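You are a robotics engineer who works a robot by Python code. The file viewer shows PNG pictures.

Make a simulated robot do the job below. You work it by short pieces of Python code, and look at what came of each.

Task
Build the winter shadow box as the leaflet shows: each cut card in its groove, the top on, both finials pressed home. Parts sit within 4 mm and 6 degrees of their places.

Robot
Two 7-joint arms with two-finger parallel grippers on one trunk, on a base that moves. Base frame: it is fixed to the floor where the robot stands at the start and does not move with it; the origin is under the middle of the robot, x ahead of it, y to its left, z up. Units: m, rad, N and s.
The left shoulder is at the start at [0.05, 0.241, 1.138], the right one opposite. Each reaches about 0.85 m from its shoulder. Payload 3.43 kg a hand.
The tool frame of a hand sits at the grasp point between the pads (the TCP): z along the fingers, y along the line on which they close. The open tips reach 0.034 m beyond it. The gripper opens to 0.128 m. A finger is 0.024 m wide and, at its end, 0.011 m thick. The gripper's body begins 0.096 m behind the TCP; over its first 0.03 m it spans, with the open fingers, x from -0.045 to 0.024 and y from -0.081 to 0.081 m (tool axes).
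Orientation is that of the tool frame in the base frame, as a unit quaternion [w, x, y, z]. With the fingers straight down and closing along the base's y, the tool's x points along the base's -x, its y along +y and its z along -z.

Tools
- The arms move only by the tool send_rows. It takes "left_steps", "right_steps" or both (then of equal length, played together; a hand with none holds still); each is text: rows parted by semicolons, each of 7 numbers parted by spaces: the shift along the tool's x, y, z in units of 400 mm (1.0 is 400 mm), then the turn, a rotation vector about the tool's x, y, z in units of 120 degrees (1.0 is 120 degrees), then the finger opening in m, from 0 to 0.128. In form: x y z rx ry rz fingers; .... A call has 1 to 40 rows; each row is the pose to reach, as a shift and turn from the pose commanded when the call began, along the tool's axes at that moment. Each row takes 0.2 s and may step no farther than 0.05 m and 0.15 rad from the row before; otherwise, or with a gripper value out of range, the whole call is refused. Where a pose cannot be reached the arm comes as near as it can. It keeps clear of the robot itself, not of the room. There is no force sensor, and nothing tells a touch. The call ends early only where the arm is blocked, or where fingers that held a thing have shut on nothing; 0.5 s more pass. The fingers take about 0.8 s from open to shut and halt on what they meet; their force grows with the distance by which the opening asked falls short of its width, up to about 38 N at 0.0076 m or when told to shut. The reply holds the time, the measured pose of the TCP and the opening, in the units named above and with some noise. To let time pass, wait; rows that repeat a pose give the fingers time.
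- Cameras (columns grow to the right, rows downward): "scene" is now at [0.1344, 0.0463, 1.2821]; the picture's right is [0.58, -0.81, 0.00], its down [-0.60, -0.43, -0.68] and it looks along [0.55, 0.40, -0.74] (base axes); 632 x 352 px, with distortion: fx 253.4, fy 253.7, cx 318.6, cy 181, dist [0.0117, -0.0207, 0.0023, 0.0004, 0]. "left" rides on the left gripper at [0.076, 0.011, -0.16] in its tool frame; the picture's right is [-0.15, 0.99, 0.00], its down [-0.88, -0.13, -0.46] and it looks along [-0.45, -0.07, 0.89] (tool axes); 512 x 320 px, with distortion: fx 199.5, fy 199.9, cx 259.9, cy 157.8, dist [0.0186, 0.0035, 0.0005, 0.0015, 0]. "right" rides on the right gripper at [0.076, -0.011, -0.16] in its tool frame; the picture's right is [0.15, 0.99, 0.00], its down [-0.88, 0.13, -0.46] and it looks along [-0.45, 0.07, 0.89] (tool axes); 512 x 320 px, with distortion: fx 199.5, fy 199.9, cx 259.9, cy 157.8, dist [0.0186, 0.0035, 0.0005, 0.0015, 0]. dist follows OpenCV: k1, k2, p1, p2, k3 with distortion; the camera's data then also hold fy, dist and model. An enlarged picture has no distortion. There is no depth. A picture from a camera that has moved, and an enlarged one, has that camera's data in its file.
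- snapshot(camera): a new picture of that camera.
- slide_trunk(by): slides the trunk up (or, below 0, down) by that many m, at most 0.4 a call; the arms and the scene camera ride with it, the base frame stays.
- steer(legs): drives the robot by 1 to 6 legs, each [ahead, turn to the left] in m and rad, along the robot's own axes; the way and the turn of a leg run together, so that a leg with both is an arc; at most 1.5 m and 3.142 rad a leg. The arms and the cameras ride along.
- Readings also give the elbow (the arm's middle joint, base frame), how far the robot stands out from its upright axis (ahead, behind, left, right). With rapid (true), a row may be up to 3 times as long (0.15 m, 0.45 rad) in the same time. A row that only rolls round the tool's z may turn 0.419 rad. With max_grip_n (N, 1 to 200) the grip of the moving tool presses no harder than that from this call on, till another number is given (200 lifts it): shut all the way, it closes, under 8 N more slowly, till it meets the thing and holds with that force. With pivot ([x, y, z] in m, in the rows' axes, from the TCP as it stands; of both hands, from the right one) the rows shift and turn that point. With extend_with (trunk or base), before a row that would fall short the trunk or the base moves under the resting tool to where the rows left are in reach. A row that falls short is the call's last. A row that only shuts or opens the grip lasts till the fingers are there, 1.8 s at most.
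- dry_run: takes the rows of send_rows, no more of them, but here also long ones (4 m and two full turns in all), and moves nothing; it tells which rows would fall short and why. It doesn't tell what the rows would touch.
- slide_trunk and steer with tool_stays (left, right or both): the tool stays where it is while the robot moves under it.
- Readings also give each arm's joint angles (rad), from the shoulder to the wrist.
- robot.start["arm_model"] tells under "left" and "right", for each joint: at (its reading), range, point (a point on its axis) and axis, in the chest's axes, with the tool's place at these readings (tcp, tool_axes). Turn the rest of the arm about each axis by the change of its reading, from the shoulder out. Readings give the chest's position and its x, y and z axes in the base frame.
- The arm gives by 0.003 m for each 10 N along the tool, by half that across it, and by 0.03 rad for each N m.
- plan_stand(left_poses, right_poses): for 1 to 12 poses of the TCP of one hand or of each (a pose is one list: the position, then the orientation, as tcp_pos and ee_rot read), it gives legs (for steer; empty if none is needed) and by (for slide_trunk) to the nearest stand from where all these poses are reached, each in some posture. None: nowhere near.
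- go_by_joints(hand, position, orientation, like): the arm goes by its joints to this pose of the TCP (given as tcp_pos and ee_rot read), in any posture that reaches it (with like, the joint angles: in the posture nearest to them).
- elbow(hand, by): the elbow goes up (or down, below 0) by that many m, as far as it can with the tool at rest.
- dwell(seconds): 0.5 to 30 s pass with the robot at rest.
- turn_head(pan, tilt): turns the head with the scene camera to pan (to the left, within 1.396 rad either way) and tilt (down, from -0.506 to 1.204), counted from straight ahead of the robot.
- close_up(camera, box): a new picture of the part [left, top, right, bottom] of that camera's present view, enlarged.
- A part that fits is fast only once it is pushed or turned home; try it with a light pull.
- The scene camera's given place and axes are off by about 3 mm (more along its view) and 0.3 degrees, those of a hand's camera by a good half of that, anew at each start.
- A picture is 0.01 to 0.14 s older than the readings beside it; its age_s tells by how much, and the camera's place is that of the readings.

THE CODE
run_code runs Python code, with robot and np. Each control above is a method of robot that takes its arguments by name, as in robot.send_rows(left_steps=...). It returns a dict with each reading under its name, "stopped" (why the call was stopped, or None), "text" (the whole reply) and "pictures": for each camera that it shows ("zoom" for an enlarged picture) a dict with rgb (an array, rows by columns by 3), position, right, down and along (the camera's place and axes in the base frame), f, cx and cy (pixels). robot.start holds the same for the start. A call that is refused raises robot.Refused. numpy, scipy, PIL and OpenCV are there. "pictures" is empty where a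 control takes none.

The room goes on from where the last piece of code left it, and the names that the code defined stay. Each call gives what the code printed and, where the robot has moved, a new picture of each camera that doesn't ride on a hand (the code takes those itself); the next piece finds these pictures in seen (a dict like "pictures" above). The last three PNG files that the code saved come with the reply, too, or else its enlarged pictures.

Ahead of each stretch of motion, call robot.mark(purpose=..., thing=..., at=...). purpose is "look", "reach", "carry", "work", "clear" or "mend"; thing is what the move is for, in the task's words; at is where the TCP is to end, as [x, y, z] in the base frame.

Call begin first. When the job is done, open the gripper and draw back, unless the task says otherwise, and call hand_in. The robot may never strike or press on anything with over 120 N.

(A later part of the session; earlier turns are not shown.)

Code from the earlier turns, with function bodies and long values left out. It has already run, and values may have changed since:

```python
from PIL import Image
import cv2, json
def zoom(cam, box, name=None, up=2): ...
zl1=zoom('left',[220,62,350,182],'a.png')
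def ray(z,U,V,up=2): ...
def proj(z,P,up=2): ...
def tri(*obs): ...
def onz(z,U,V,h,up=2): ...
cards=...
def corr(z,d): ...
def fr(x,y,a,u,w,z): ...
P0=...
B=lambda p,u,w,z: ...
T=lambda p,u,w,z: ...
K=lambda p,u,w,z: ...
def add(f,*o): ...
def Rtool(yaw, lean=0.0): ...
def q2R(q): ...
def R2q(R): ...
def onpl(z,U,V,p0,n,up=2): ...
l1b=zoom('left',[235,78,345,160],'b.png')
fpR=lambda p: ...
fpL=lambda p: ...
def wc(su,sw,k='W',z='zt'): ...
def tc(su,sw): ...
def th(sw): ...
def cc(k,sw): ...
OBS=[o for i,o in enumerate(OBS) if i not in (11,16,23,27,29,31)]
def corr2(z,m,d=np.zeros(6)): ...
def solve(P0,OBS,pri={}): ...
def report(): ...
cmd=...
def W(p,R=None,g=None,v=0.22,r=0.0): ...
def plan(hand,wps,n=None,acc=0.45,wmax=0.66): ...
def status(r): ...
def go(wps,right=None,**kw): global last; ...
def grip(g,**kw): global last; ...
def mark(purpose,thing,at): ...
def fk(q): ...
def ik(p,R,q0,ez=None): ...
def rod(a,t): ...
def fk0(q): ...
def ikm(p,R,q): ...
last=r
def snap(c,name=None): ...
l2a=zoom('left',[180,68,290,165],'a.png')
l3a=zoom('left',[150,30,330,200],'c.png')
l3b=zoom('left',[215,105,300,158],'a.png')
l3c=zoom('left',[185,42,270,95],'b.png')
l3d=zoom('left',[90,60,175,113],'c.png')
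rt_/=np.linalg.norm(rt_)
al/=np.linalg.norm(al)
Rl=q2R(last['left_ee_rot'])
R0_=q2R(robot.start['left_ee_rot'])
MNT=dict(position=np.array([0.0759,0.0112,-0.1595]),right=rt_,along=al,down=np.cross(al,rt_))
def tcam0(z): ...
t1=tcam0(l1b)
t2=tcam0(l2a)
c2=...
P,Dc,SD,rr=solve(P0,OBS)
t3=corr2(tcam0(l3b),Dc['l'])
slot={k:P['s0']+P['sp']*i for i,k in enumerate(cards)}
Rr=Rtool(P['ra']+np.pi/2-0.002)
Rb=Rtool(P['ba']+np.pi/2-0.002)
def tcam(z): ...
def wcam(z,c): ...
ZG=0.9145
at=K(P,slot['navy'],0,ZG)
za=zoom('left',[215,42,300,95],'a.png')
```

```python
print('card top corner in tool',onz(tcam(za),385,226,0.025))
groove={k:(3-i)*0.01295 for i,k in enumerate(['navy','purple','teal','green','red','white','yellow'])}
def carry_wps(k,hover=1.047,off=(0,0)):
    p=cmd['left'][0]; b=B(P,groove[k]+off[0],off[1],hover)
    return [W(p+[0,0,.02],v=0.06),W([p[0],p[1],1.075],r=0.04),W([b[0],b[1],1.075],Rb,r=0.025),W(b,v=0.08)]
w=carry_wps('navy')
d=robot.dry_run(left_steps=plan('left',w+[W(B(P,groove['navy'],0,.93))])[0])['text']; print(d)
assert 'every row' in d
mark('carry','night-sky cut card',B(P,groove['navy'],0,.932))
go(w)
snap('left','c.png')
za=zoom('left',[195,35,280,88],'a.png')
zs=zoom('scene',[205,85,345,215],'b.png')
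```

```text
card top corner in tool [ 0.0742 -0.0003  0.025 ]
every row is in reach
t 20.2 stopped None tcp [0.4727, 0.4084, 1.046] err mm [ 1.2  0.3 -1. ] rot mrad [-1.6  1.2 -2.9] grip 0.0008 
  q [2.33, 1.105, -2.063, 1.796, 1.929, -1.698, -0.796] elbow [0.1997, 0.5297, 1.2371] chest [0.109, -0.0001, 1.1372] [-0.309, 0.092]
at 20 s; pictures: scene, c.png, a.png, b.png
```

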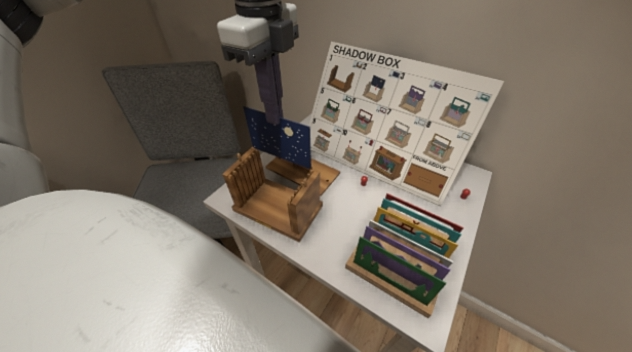

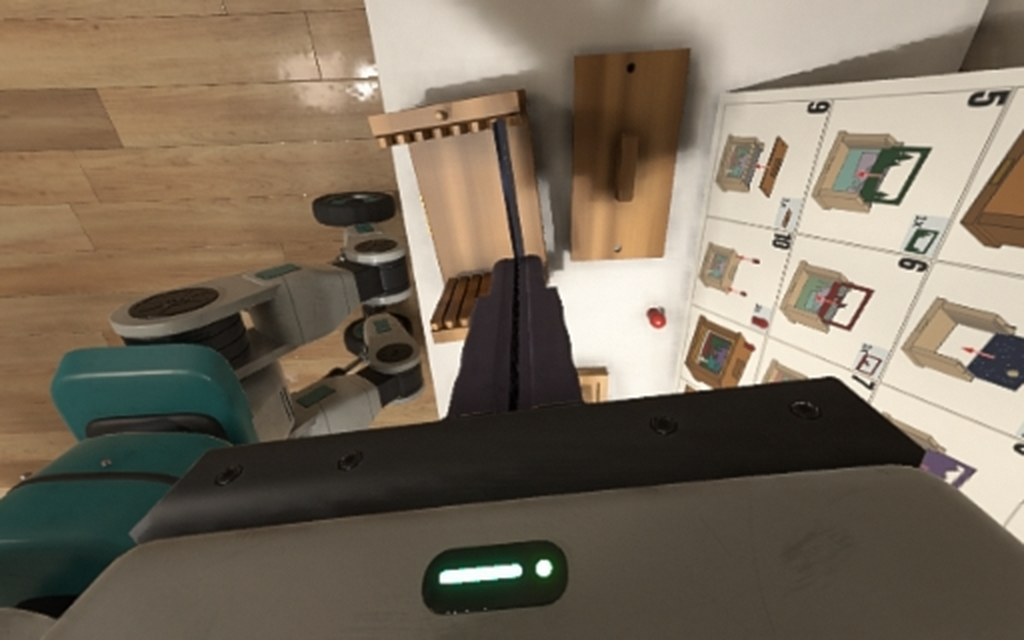

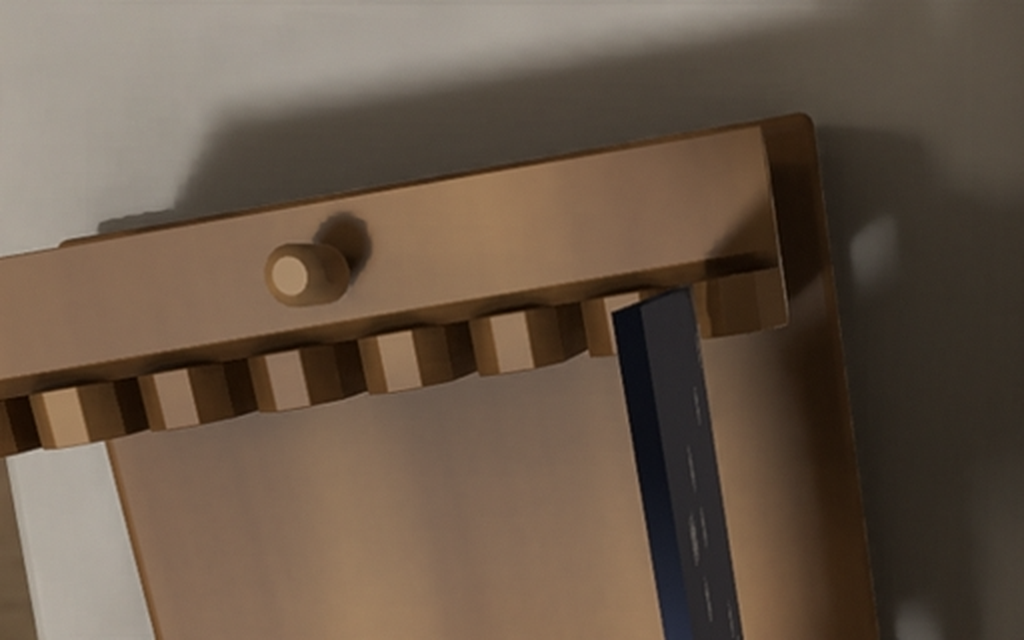

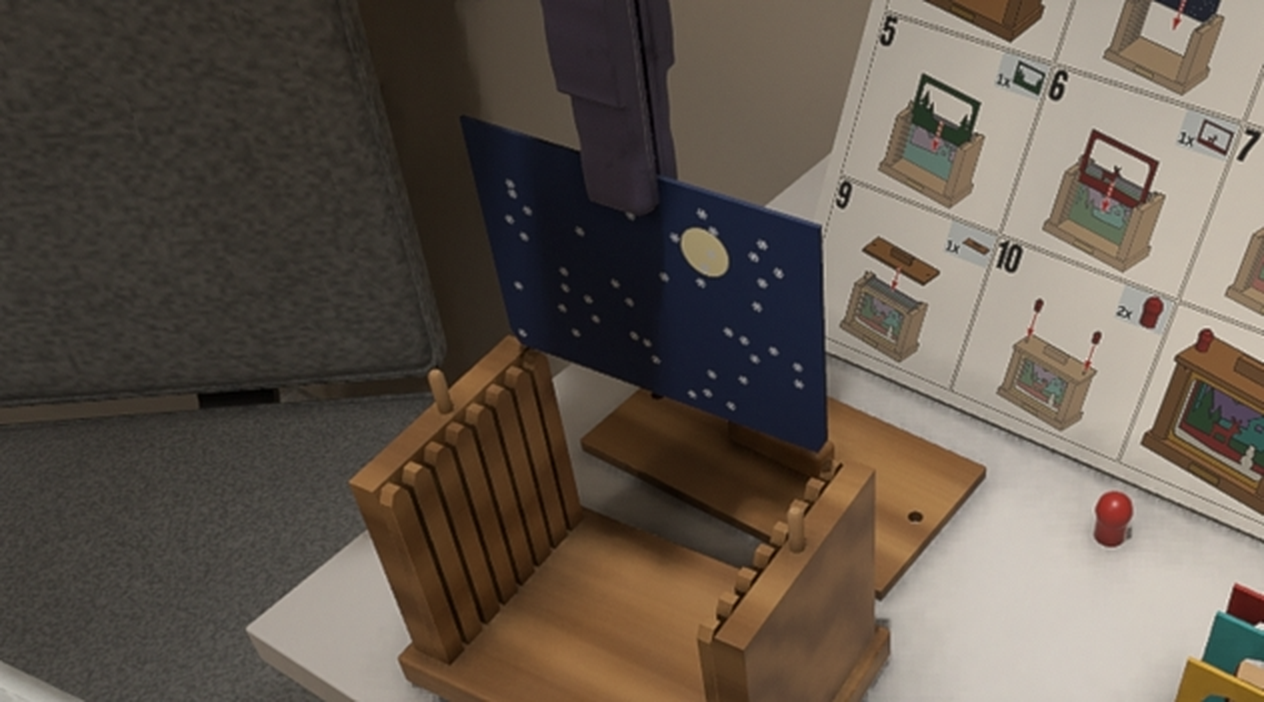

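```python
zb=zoom('left',[195,125,280,178],'a.png')
zc=zoom('scene',[270,145,350,190],'b.png')
tz=tcam(za); h=last['left_tcp_pos'][2]-P['zt']
ribs=np.array([onz(tz,*uv,h) for uv in [(65,416),(176,398),(288,379),(401,360),(515,341)]]); print(ribs, np.diff(ribs[:,1]))
print('peg',onz(tz,290,274,h-.02),'corner',onz(tz,761,127,h),'outer edge',onz(tz,0,259,h))
print('card top',onz(tz,626,308,.025),'card bottom rear',onz(tz,690,287,.128))
print('wall inner top edge',onz(tz,500,292,h),'groove bottom',onz(tz,568,303,h+.005))
def inB(X,p=None):
    p=p or P; d=X-[p['bx'],p['by'],0]; c,s=np.cos(p['ba']),np.sin(p['ba']); return np.array([c*d[0]+s*d[1],-s*d[0]+c*d[1],d[2]])
ub=np.array([np.cos(P['ba']),np.sin(P['ba']),0]); wb=np.array([-np.sin(P['ba']),np.cos(P['ba']),0])
sc=wcam(zs,'s')
print(proj(sc,[fpL(P),fpR(P),wc(-1,-1)(P),wc(1,-1)(P)]))
for uv in [(460,118),(821,228),(815,451),(515,338)]: print(inB(onpl(sc,*uv,B(P,groove['navy'],0,0),ub)))
l4a,s4a=za,zs; l4b=zb
```

```text
[[ 0.0712 -0.0724  0.1398]
 [ 0.0712 -0.0594  0.1398]
 [ 0.0712 -0.0463  0.1398]
 [ 0.0712 -0.0332  0.1398]
 [ 0.0712 -0.0201  0.1398]] [0.013  0.0131 0.0131 0.0131]
peg [ 0.0812 -0.0399  0.1198] corner [0.088  0.0104 0.1398] outer edge [ 0.0877 -0.075   0.1398]
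card top [ 0.0743 -0.0002  0.025 ] card bottom rear [0.0739 0.0007 0.128 ]
wall inner top edge [ 0.0763 -0.0208  0.1398] groove bottom [ 0.0741 -0.0139  0.1448]
[[435.237  373.3233]
 [795.8809 511.2534]
 [744.3643 649.5652]
 [875.5256 469.1404]]
[0.0388 0.0752 1.0218]
[ 0.0389 -0.0749  1.0219]
[ 0.0389 -0.0691  0.9168]
[0.0389 0.0746 0.9189]
at 20 s; pictures: a.png, b.png
```

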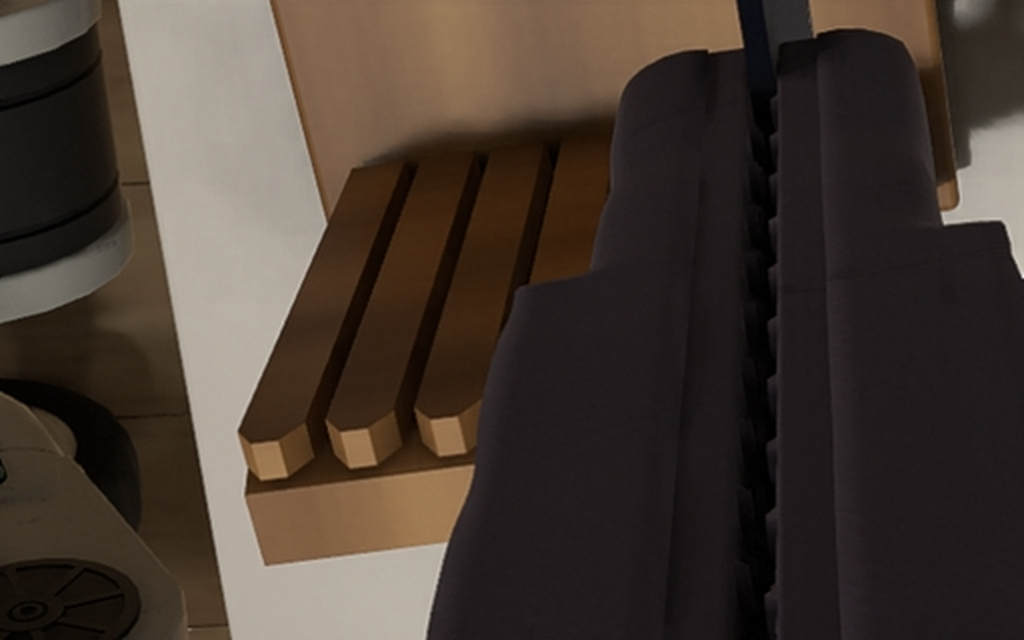

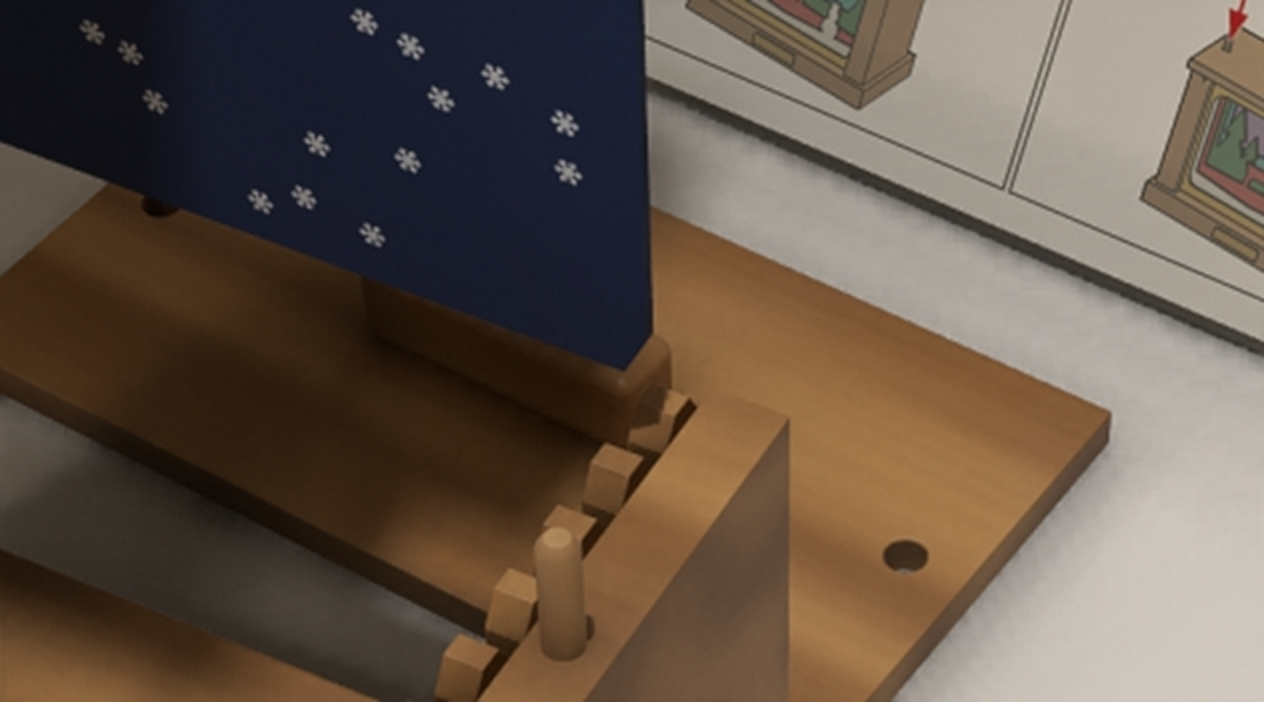

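```python
tb=tcam(zb); rr2=np.array([onz(tb,*uv,h) for uv in [(267,459),(359,448),(448,436)]]); print(rr2)
assert abs(rr2[1,1]+0.0724)<0.0012
at=B(P,groove['navy']-0.0002,-0.0006,0.9315)
mark('carry','night-sky cut card',at)
go([W([at[0],at[1],1.02],v=0.04),W(at,v=0.09)])
za=zoom('left',[195,35,280,88],'a.png')
zs=zoom('scene',[205,120,345,245],'b.png')
```

```text
[[-0.0743 -0.0853  0.1398]
 [-0.0745 -0.072   0.1398]
 [-0.0745 -0.0591  0.1398]]
t 22.6 stopped None tcp [0.4721, 0.4087, 0.9318] err mm [0.6 1.3 0.3] rot mrad [ 1.2  1.6 -2.9] grip 0.0008 
  q [2.133, 1.161, -2.157, 1.906, 1.754, -1.445, -0.759] elbow [0.2016, 0.5385, 1.2018] chest [0.1089, -0.0001, 1.1369] [-0.309, 0.092]
at 23 s; pictures: scene, a.png, b.png
```

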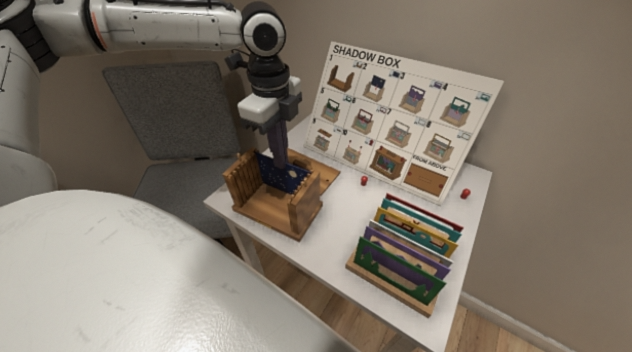

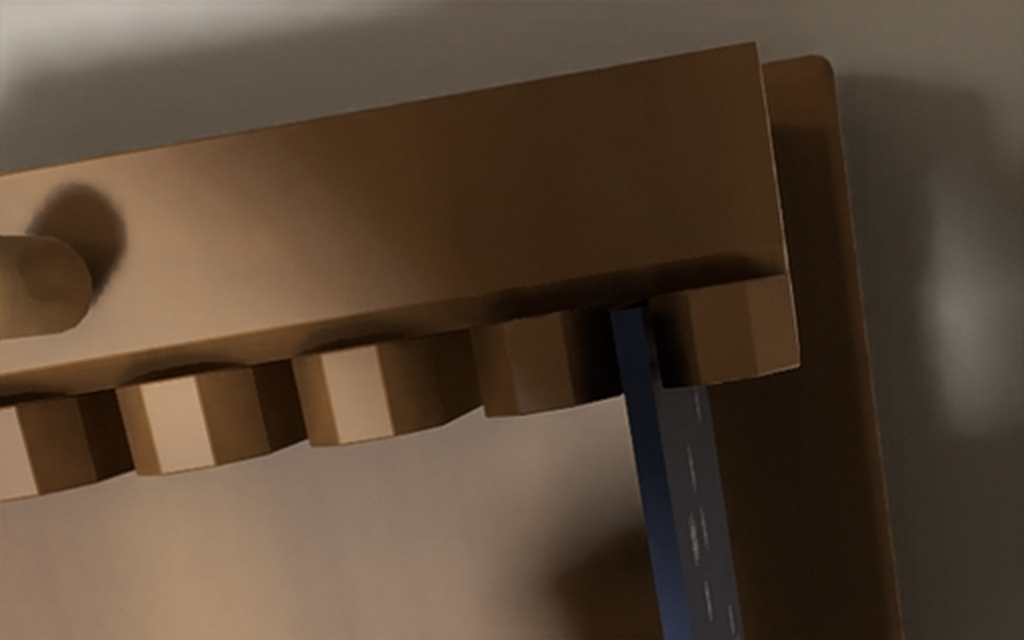

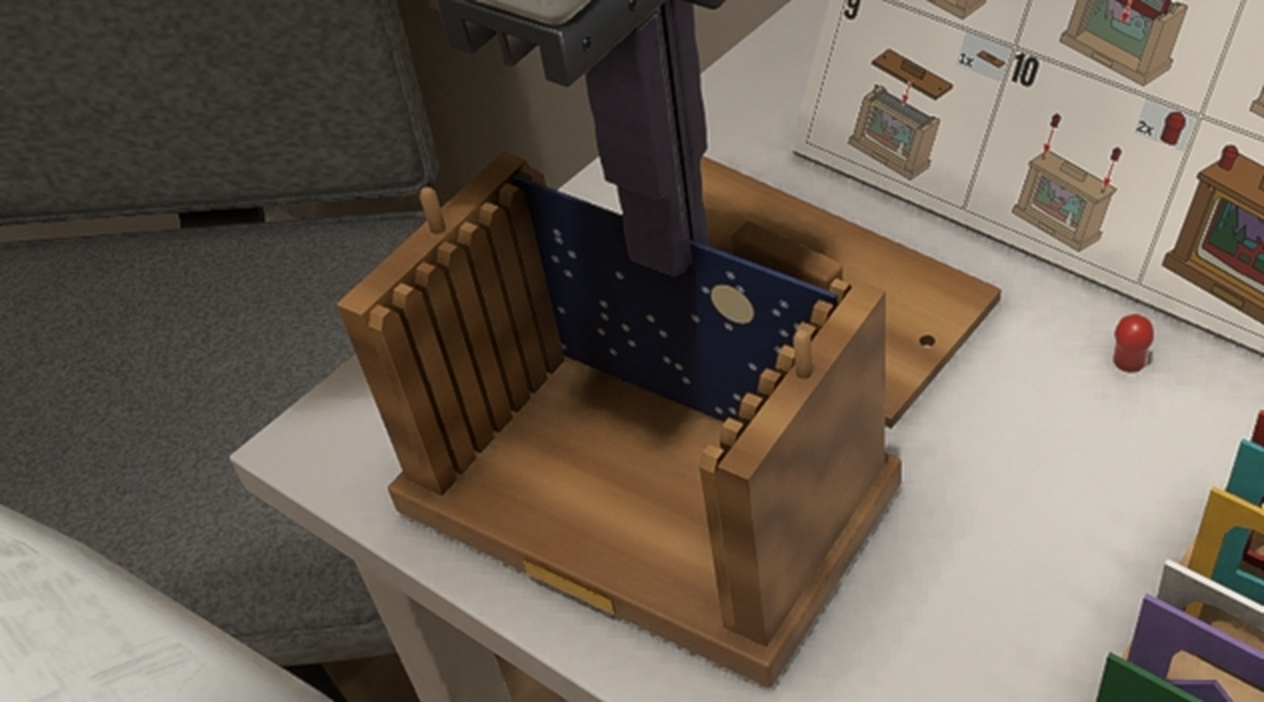

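```python
NAME={'navy':'night-sky cut card','purple':'mountain cut card','teal':'cottage cut card','green':'fir-tree cut card','red':'deer cut card','white':'snowman cut card','yellow':'gold frame cut card'}
def release_and_reach(prev,k,g=0.015,off=(0,0)):
    p=cmd['left'][0]; mark('clear',NAME[prev],[p[0],p[1],0.995]); grip(g)
    a=K(P,slot[k]+off[0],off[1],0.934); mark('reach',NAME[k],[a[0],a[1],ZG])
    go([W([p[0],p[1],0.995],r=0.03,v=.15),W([a[0],a[1],0.99],Rr,r=0.035),W(a,v=0.1)])
release_and_reach('navy','purple')
za=zoom('left',[215,105,300,158],'a.png')
zb=zoom('left',[215,42,300,95],'b.png')
zs=zoom('scene',[205,120,345,245],'c.png')
```

```text
t 23.1 stopped None tcp [0.472, 0.4087, 0.9317] err mm [0.5 1.3 0.2] rot mrad [-0.4  2.8 -2.9] grip 0.0153 
  q [2.131, 1.162, -2.157, 1.906, 1.754, -1.445, -0.759] elbow [0.2016, 0.5385, 1.2018] chest [0.1089, -0.0001, 1.1369] [-0.309, 0.092]
t 26.2 stopped None tcp [0.487, 0.1034, 0.9335] err mm [-0.7 -0.1 -0.5] rot mrad [ 1.5 -1.3  2.3] grip 0.0153 
  q [2.03, 0.33, -1.969, 1.88, 1.932, -1.232, -0.126] elbow [0.3766, 0.3679, 1.261] chest [0.1101, -0.0, 1.1362] [-0.309, 0.092]
at 26 s; pictures: scene, a.png, b.png, c.png
```

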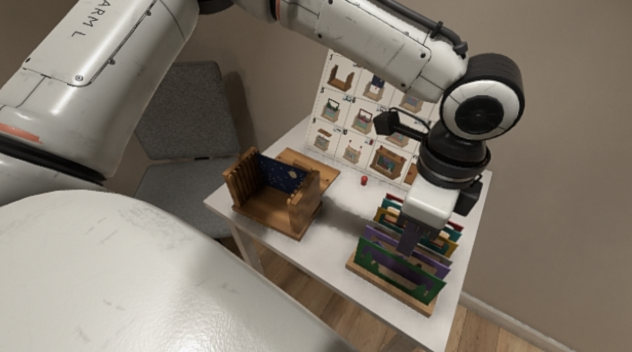

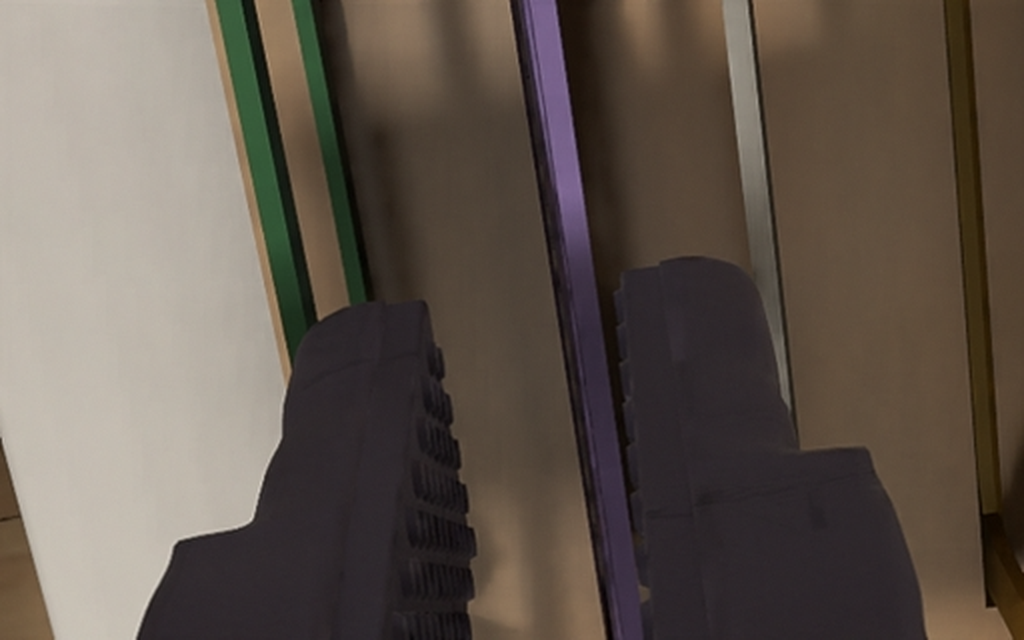

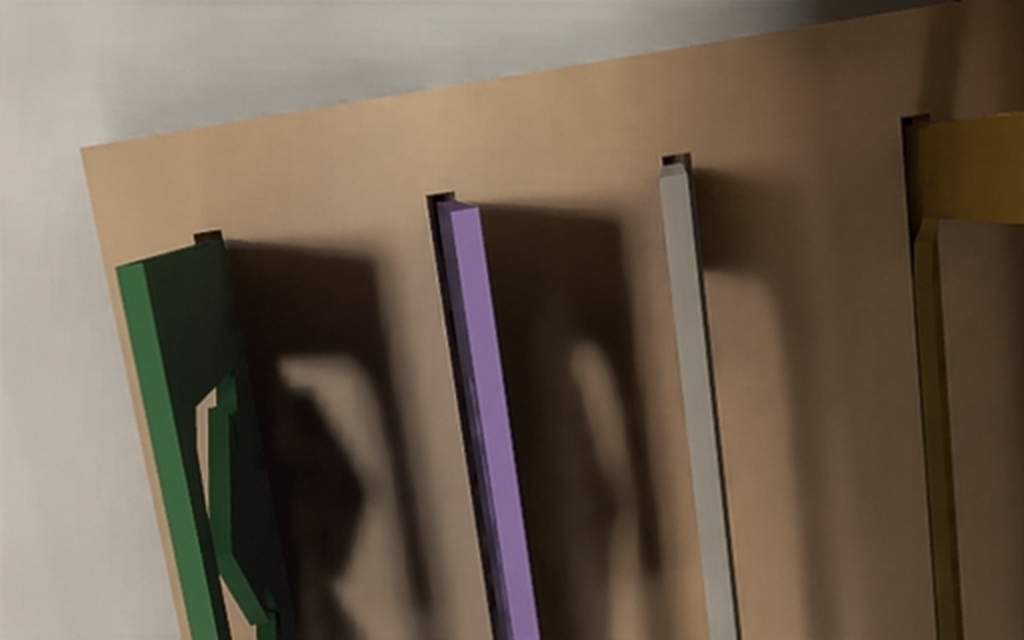

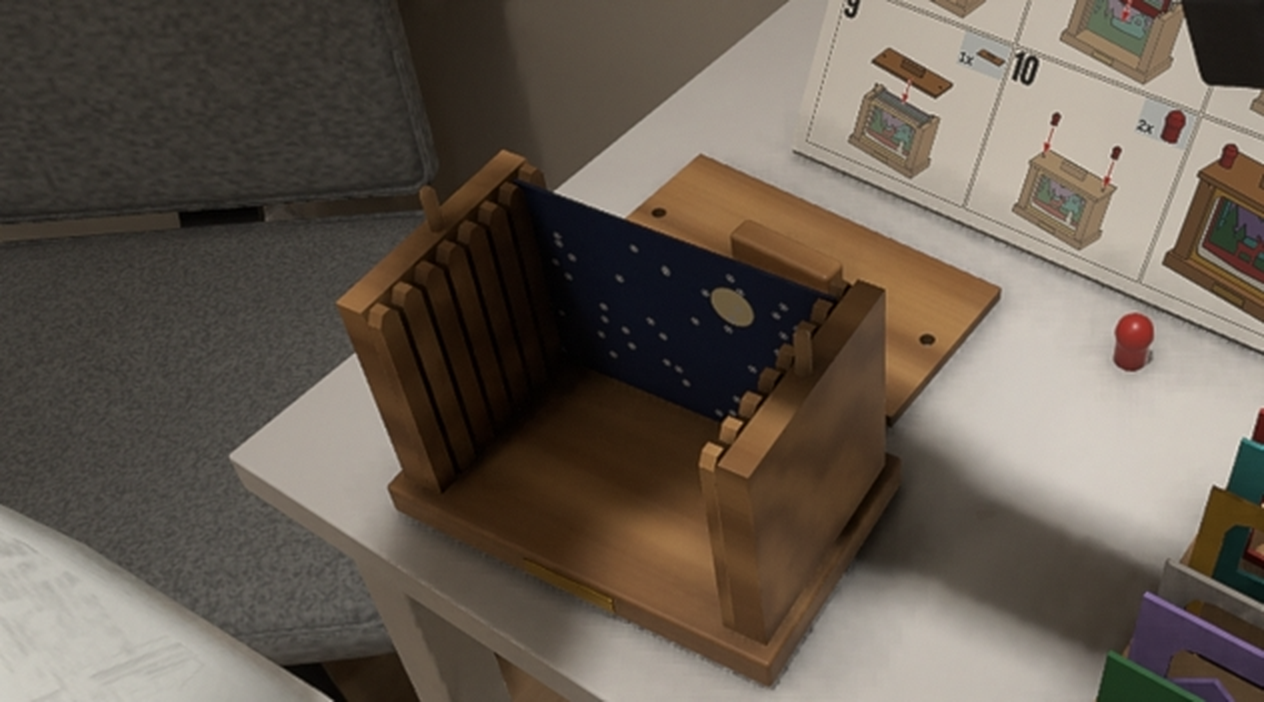

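```python
ta,tb=tcam(za),tcam(zb); h=last['left_tcp_pos'][2]-P['cz']
print('purple rear',onz(ta,592,260,h),onz(ta,640,620,h),'white front',onz(ta,748,250,h),'green rear',onz(ta,302,320,h))
print('finger nub',onz(ta,614,295,.031),'outer',onz(ta,768,320,.027),onz(ta,778,370,.02))
print('purple end',onz(tb,464,208,h),'slot',onz(tb,440,193,h+.0912),onz(tb,676,155,h+.0912))
```

```text
purple rear [0.0102 0.0057 0.0427] [-0.0255  0.0053  0.0427] white front [0.0091 0.0193 0.0427] green rear [ 0.0085 -0.0205  0.0427]
finger nub [0.0108 0.0074 0.031 ] outer [0.0082 0.0196 0.027 ] [0.0065 0.0196 0.02  ]
purple end [0.0743 0.0048 0.0427] slot [ 0.0749 -0.0004  0.1339] [0.0748 0.0256 0.1339]
at 26 s; pictures: none, as the robot has not moved
```

```python
def pinch(k,off=(0,0)):
    at=K(P,slot[k]+off[0],off[1],0.9155); mark('reach',NAME[k],at)
    go([W(at+[0,0,.012],v=0.04),W(at,v=0.04)]); grip(0.0)
    return zoom('left',[215,35,300,88],'a.png'),zoom('left',[215,105,300,158],'b.png')
za,zb=pinch('purple',(-0.0008,0))
zc=zoom('scene',[345,195,470,305],'c.png')
```

```text
t 27.1 stopped None tcp [0.4871, 0.1027, 0.9161] err mm [ 0.2 -0.6  0.6] rot mrad [ 1.5 -1.3  2.3] grip 0.0153 
  q [1.998, 0.323, -1.99, 1.888, 1.892, -1.203, -0.108] elbow [0.3878, 0.368, 1.2542] chest [0.1101, -0.0, 1.1362] [-0.309, 0.092]
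t 28.2 stopped None tcp [0.4872, 0.1027, 0.916] err mm [ 0.3 -0.6  0.5] rot mrad [ 1.5 -1.3  2.3] grip 0.0009 
  q [1.998, 0.323, -1.99, 1.887, 1.892, -1.203, -0.108] elbow [0.3878, 0.368, 1.2542] chest [0.1101, -0.0, 1.1362] [-0.309, 0.092]
at 28 s; pictures: scene, a.png, b.png, c.png
```

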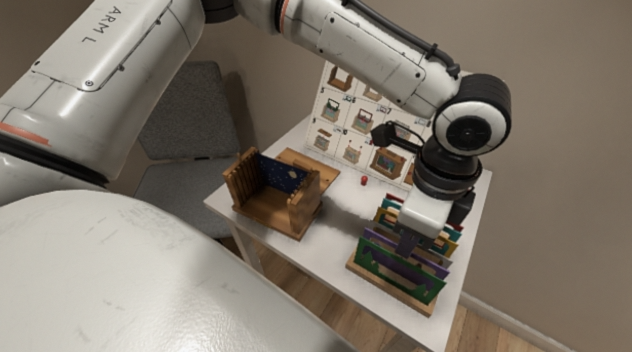

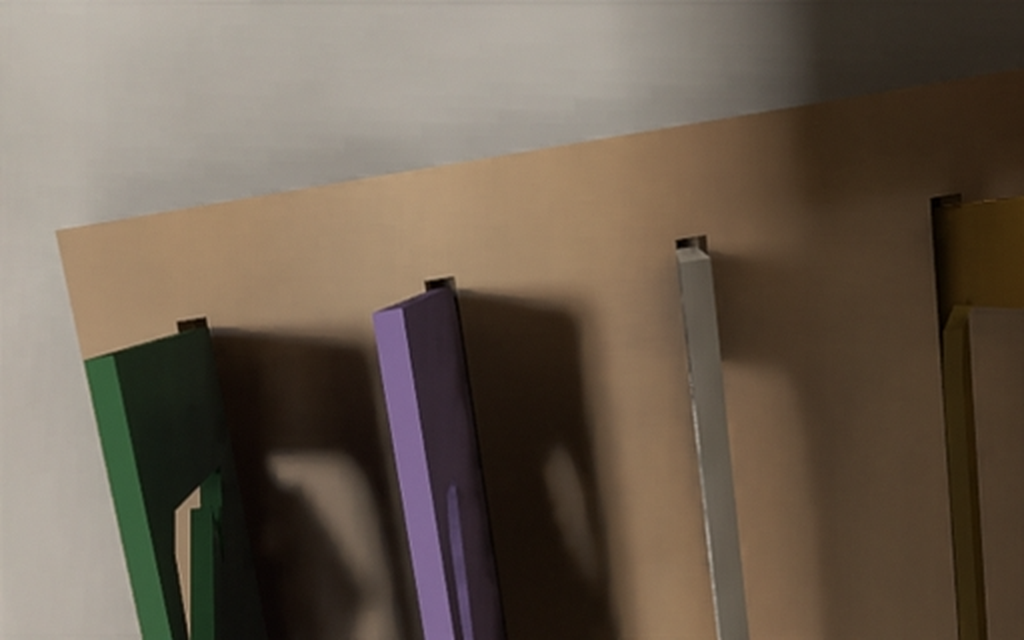

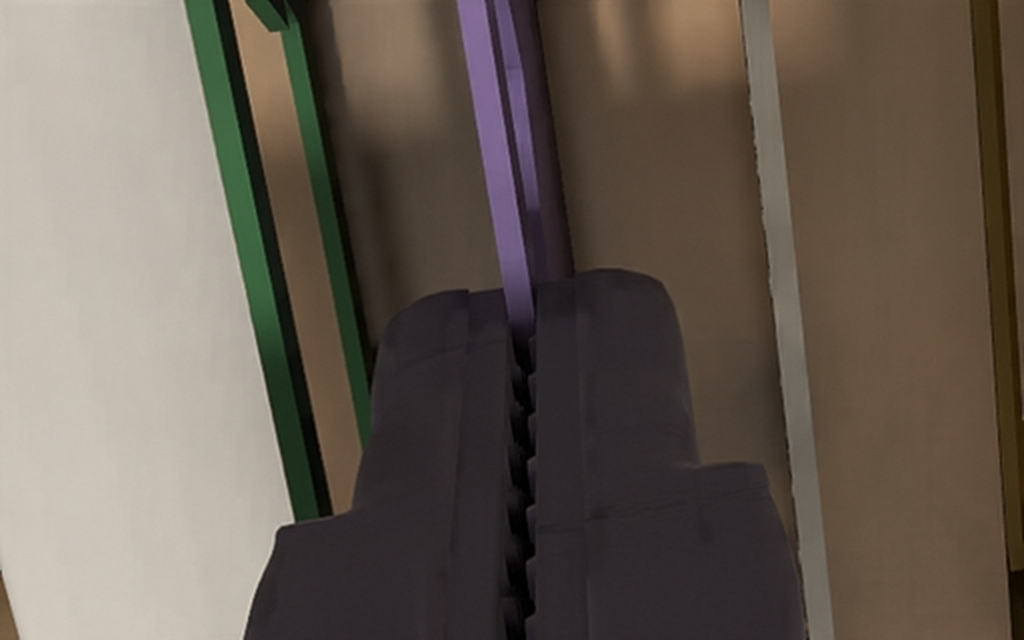

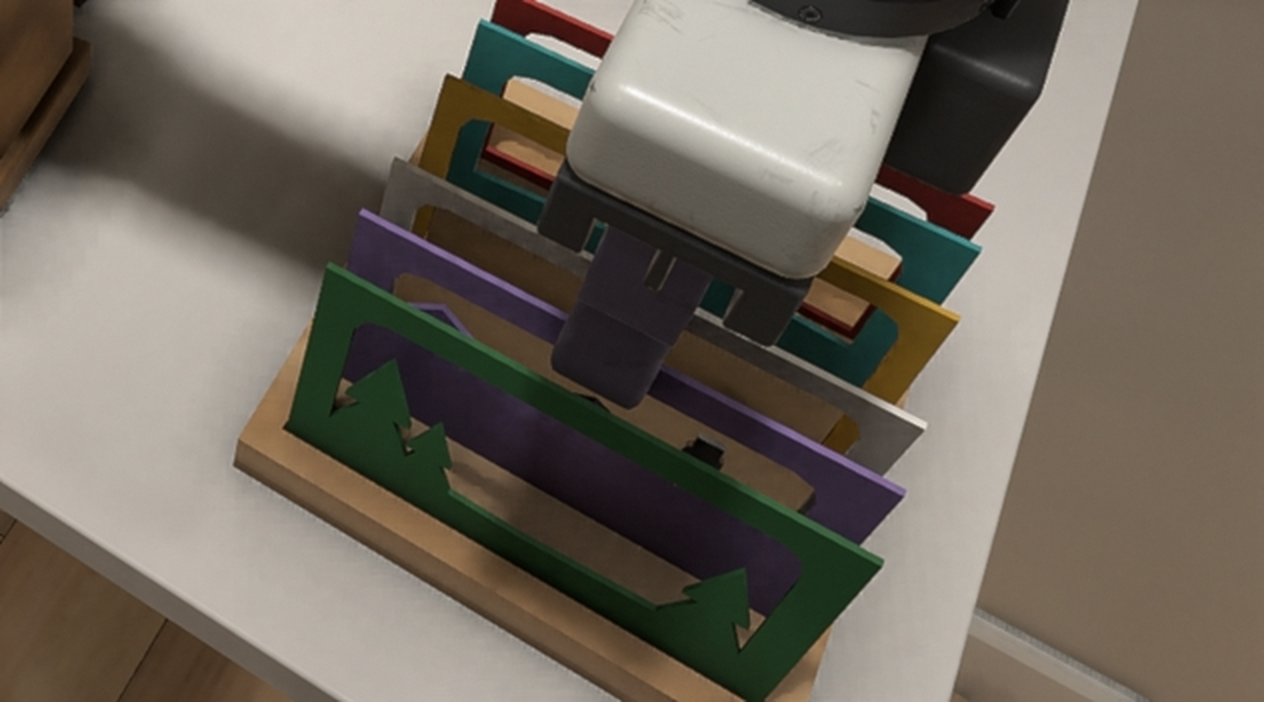

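```python
def overlay(z,cam,pts,name,col=(0,255,0),lines=[]):
    im=np.array(Image.fromarray(z['rgb']).resize((z['rgb'].shape[1]*2,z['rgb'].shape[0]*2),Image.LANCZOS))
    if len(pts):
      for u,v in proj(cam,np.array(pts)): cv2.drawMarker(im,(int(round(u)),int(round(v))),col,cv2.MARKER_CROSS,13,1)
    for l in lines: cv2.polylines(im,[np.round(proj(cam,np.array(l))*16).astype(np.int32)],False,col,1,cv2.LINE_AA,4)
    Image.fromarray(im).save(name)
def carry(k,off=(-0.0002,-0.0008)):
    w=carry_wps(k,off=off)
    d=robot.dry_run(left_steps=plan('left',w+[W(B(P,groove[k],0,.938))])[0])['text']; print(d); assert 'every row' in d
    mark('carry',NAME[k],B(P,groove[k],0,.94)); go(w)
    za=zoom('left',[208,35,293,88]); h=last['left_tcp_pos'][2]-P['zt']; y0=-groove[k]-0.0003
    overlay(za,tcam(za),[(0.0823,y0,h-.02),(0.0743,-.0002,.025),(0.0739,0.0007,.128)]+[(0.0723,y0+(i-3.5)*.01305,h) for i in range(8)],'a.png')
    return za,zoom('scene',[205,85,345,225],'b.png')
za,zs=carry('purple')
```

```text
every row is in reach
t 31.4 stopped None tcp [0.4601, 0.4028, 1.0478] err mm [ 1.  -0.7  0.8] rot mrad [-2.4 -3.2 -2.9] grip 0.0009 
  q [2.274, 1.152, -1.962, 1.852, 1.908, -1.742, -0.754] elbow [0.1967, 0.5342, 1.2259] chest [0.1098, 0.0006, 1.1372] [-0.309, 0.092]
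at 31 s; pictures: scene, a.png, b.png
```

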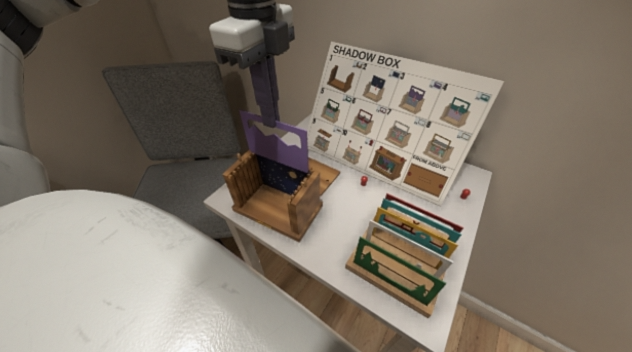

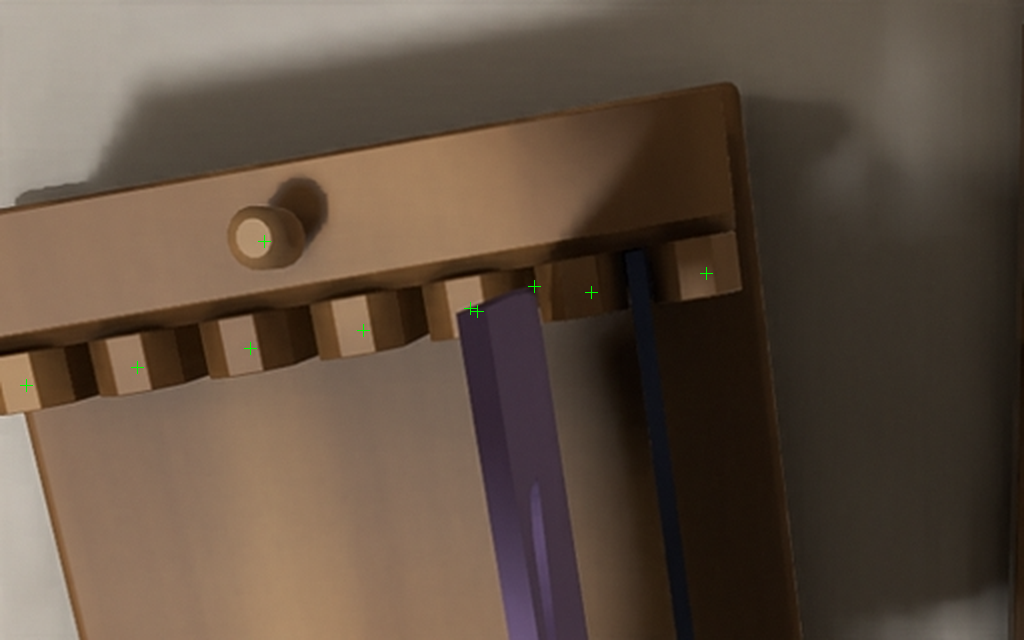

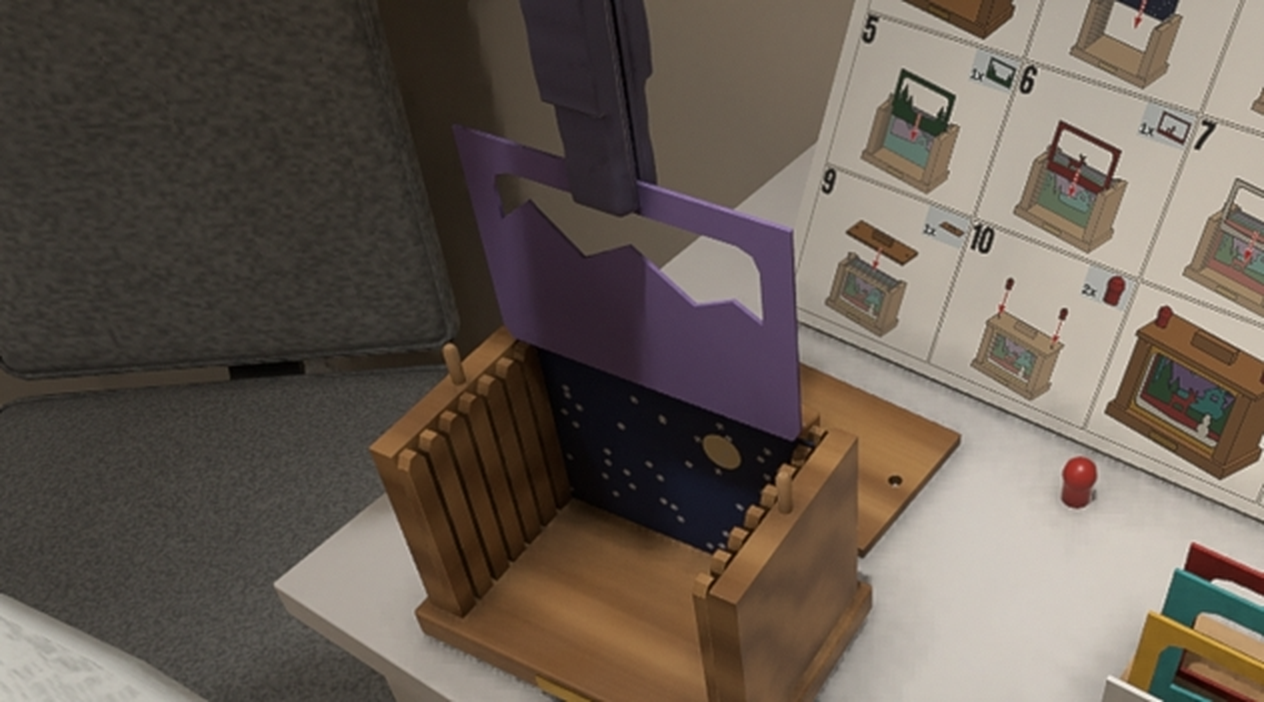

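```python
def insert(k,du=0,dw=0,z=0.940):
    p=cmd['left'][0]+ub*du+wb*dw; at=np.array([p[0],p[1],z]); mark('carry',NAME[k],at)
    go([W([p[0],p[1],1.039],v=0.04),W([p[0],p[1],1.02],v=0.04),W(at,v=0.09)])
    return zoom('left',[208,35,293,88],'a.png'),zoom('scene',[205,120,345,245],'b.png')
za,zs=insert('purple',-0.001,0.0005)
```

```text
t 33.6 stopped None tcp [0.4578, 0.4047, 0.9412] err mm [-0.2  1.   1.2] rot mrad [ 0.8 -5.6 -0.1] grip 0.0009 
  q [2.11, 1.215, -2.079, 1.965, 1.737, -1.499, -0.728] elbow [0.1892, 0.5413, 1.1956] chest [0.1099, 0.0006, 1.1367] [-0.309, 0.092]
at 34 s; pictures: scene, a.png, b.png
```

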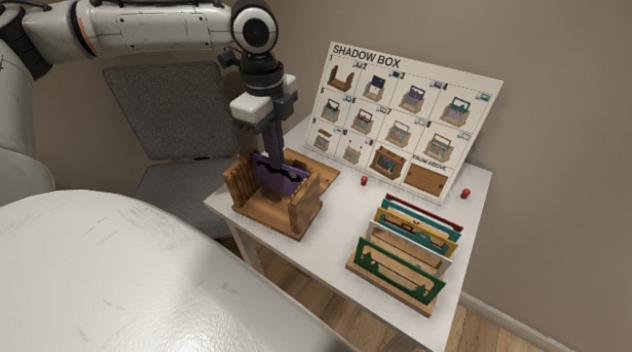

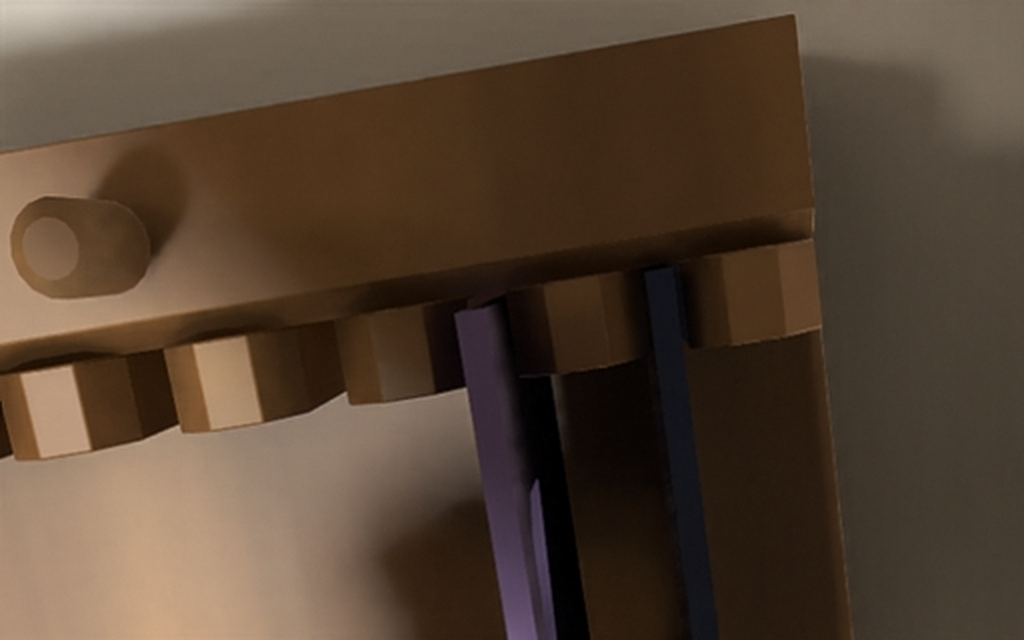

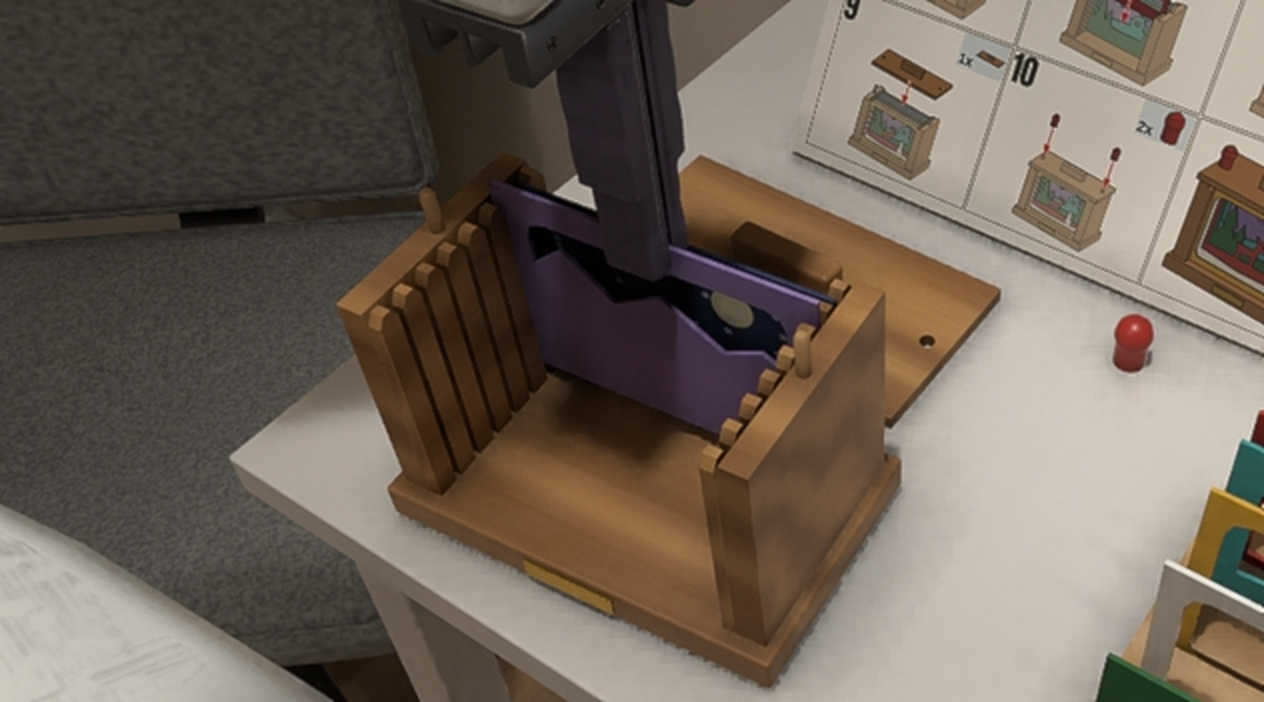

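```python
def look_rack(k):
    h=last['left_tcp_pos'][2]-P['cz']
    za=zoom('left',[215,105,300,158]); zb=zoom('left',[215,42,300,95])
    overlay(za,tcam(za),[],'a.png',lines=[[(0.04,y,h),(-0.03,y,h)] for y in (.0074,.0196,-.0079,-.0201)])
    overlay(zb,tcam(zb),[(0.0753,-0.0002,h+.0912),(0.0743,P['u_'+k]-slot[k]-.0002,h)],'b.png')
    return za,zb,zoom('scene',[205,120,345,245],'c.png')
release_and_reach('purple','teal',off=(-0.0003,0))
za,zb,zs=look_rack('teal')
```

```text
t 34.2 stopped None tcp [0.4574, 0.4031, 0.9405] err mm [-0.6 -0.6  0.5] rot mrad [ 0.8 -5.6 -0.1] grip 0.015 
  q [2.11, 1.216, -2.079, 1.969, 1.737, -1.499, -0.726] elbow [0.1892, 0.5413, 1.1956] chest [0.1097, 0.0007, 1.1367] [-0.309, 0.092]
t 37.0 stopped None tcp [0.5643, 0.1185, 0.9349] err mm [0.4 0.2 0.9] rot mrad [ 1.3  1.5 -3.3] grip 0.015 
  q [1.923, 0.29, -1.932, 1.569, 1.918, -1.332, -0.358] elbow [0.3973, 0.3582, 1.2352] chest [0.109, -0.0001, 1.1384] [-0.309, 0.092]
at 37 s; pictures: scene, a.png, b.png, c.png
```

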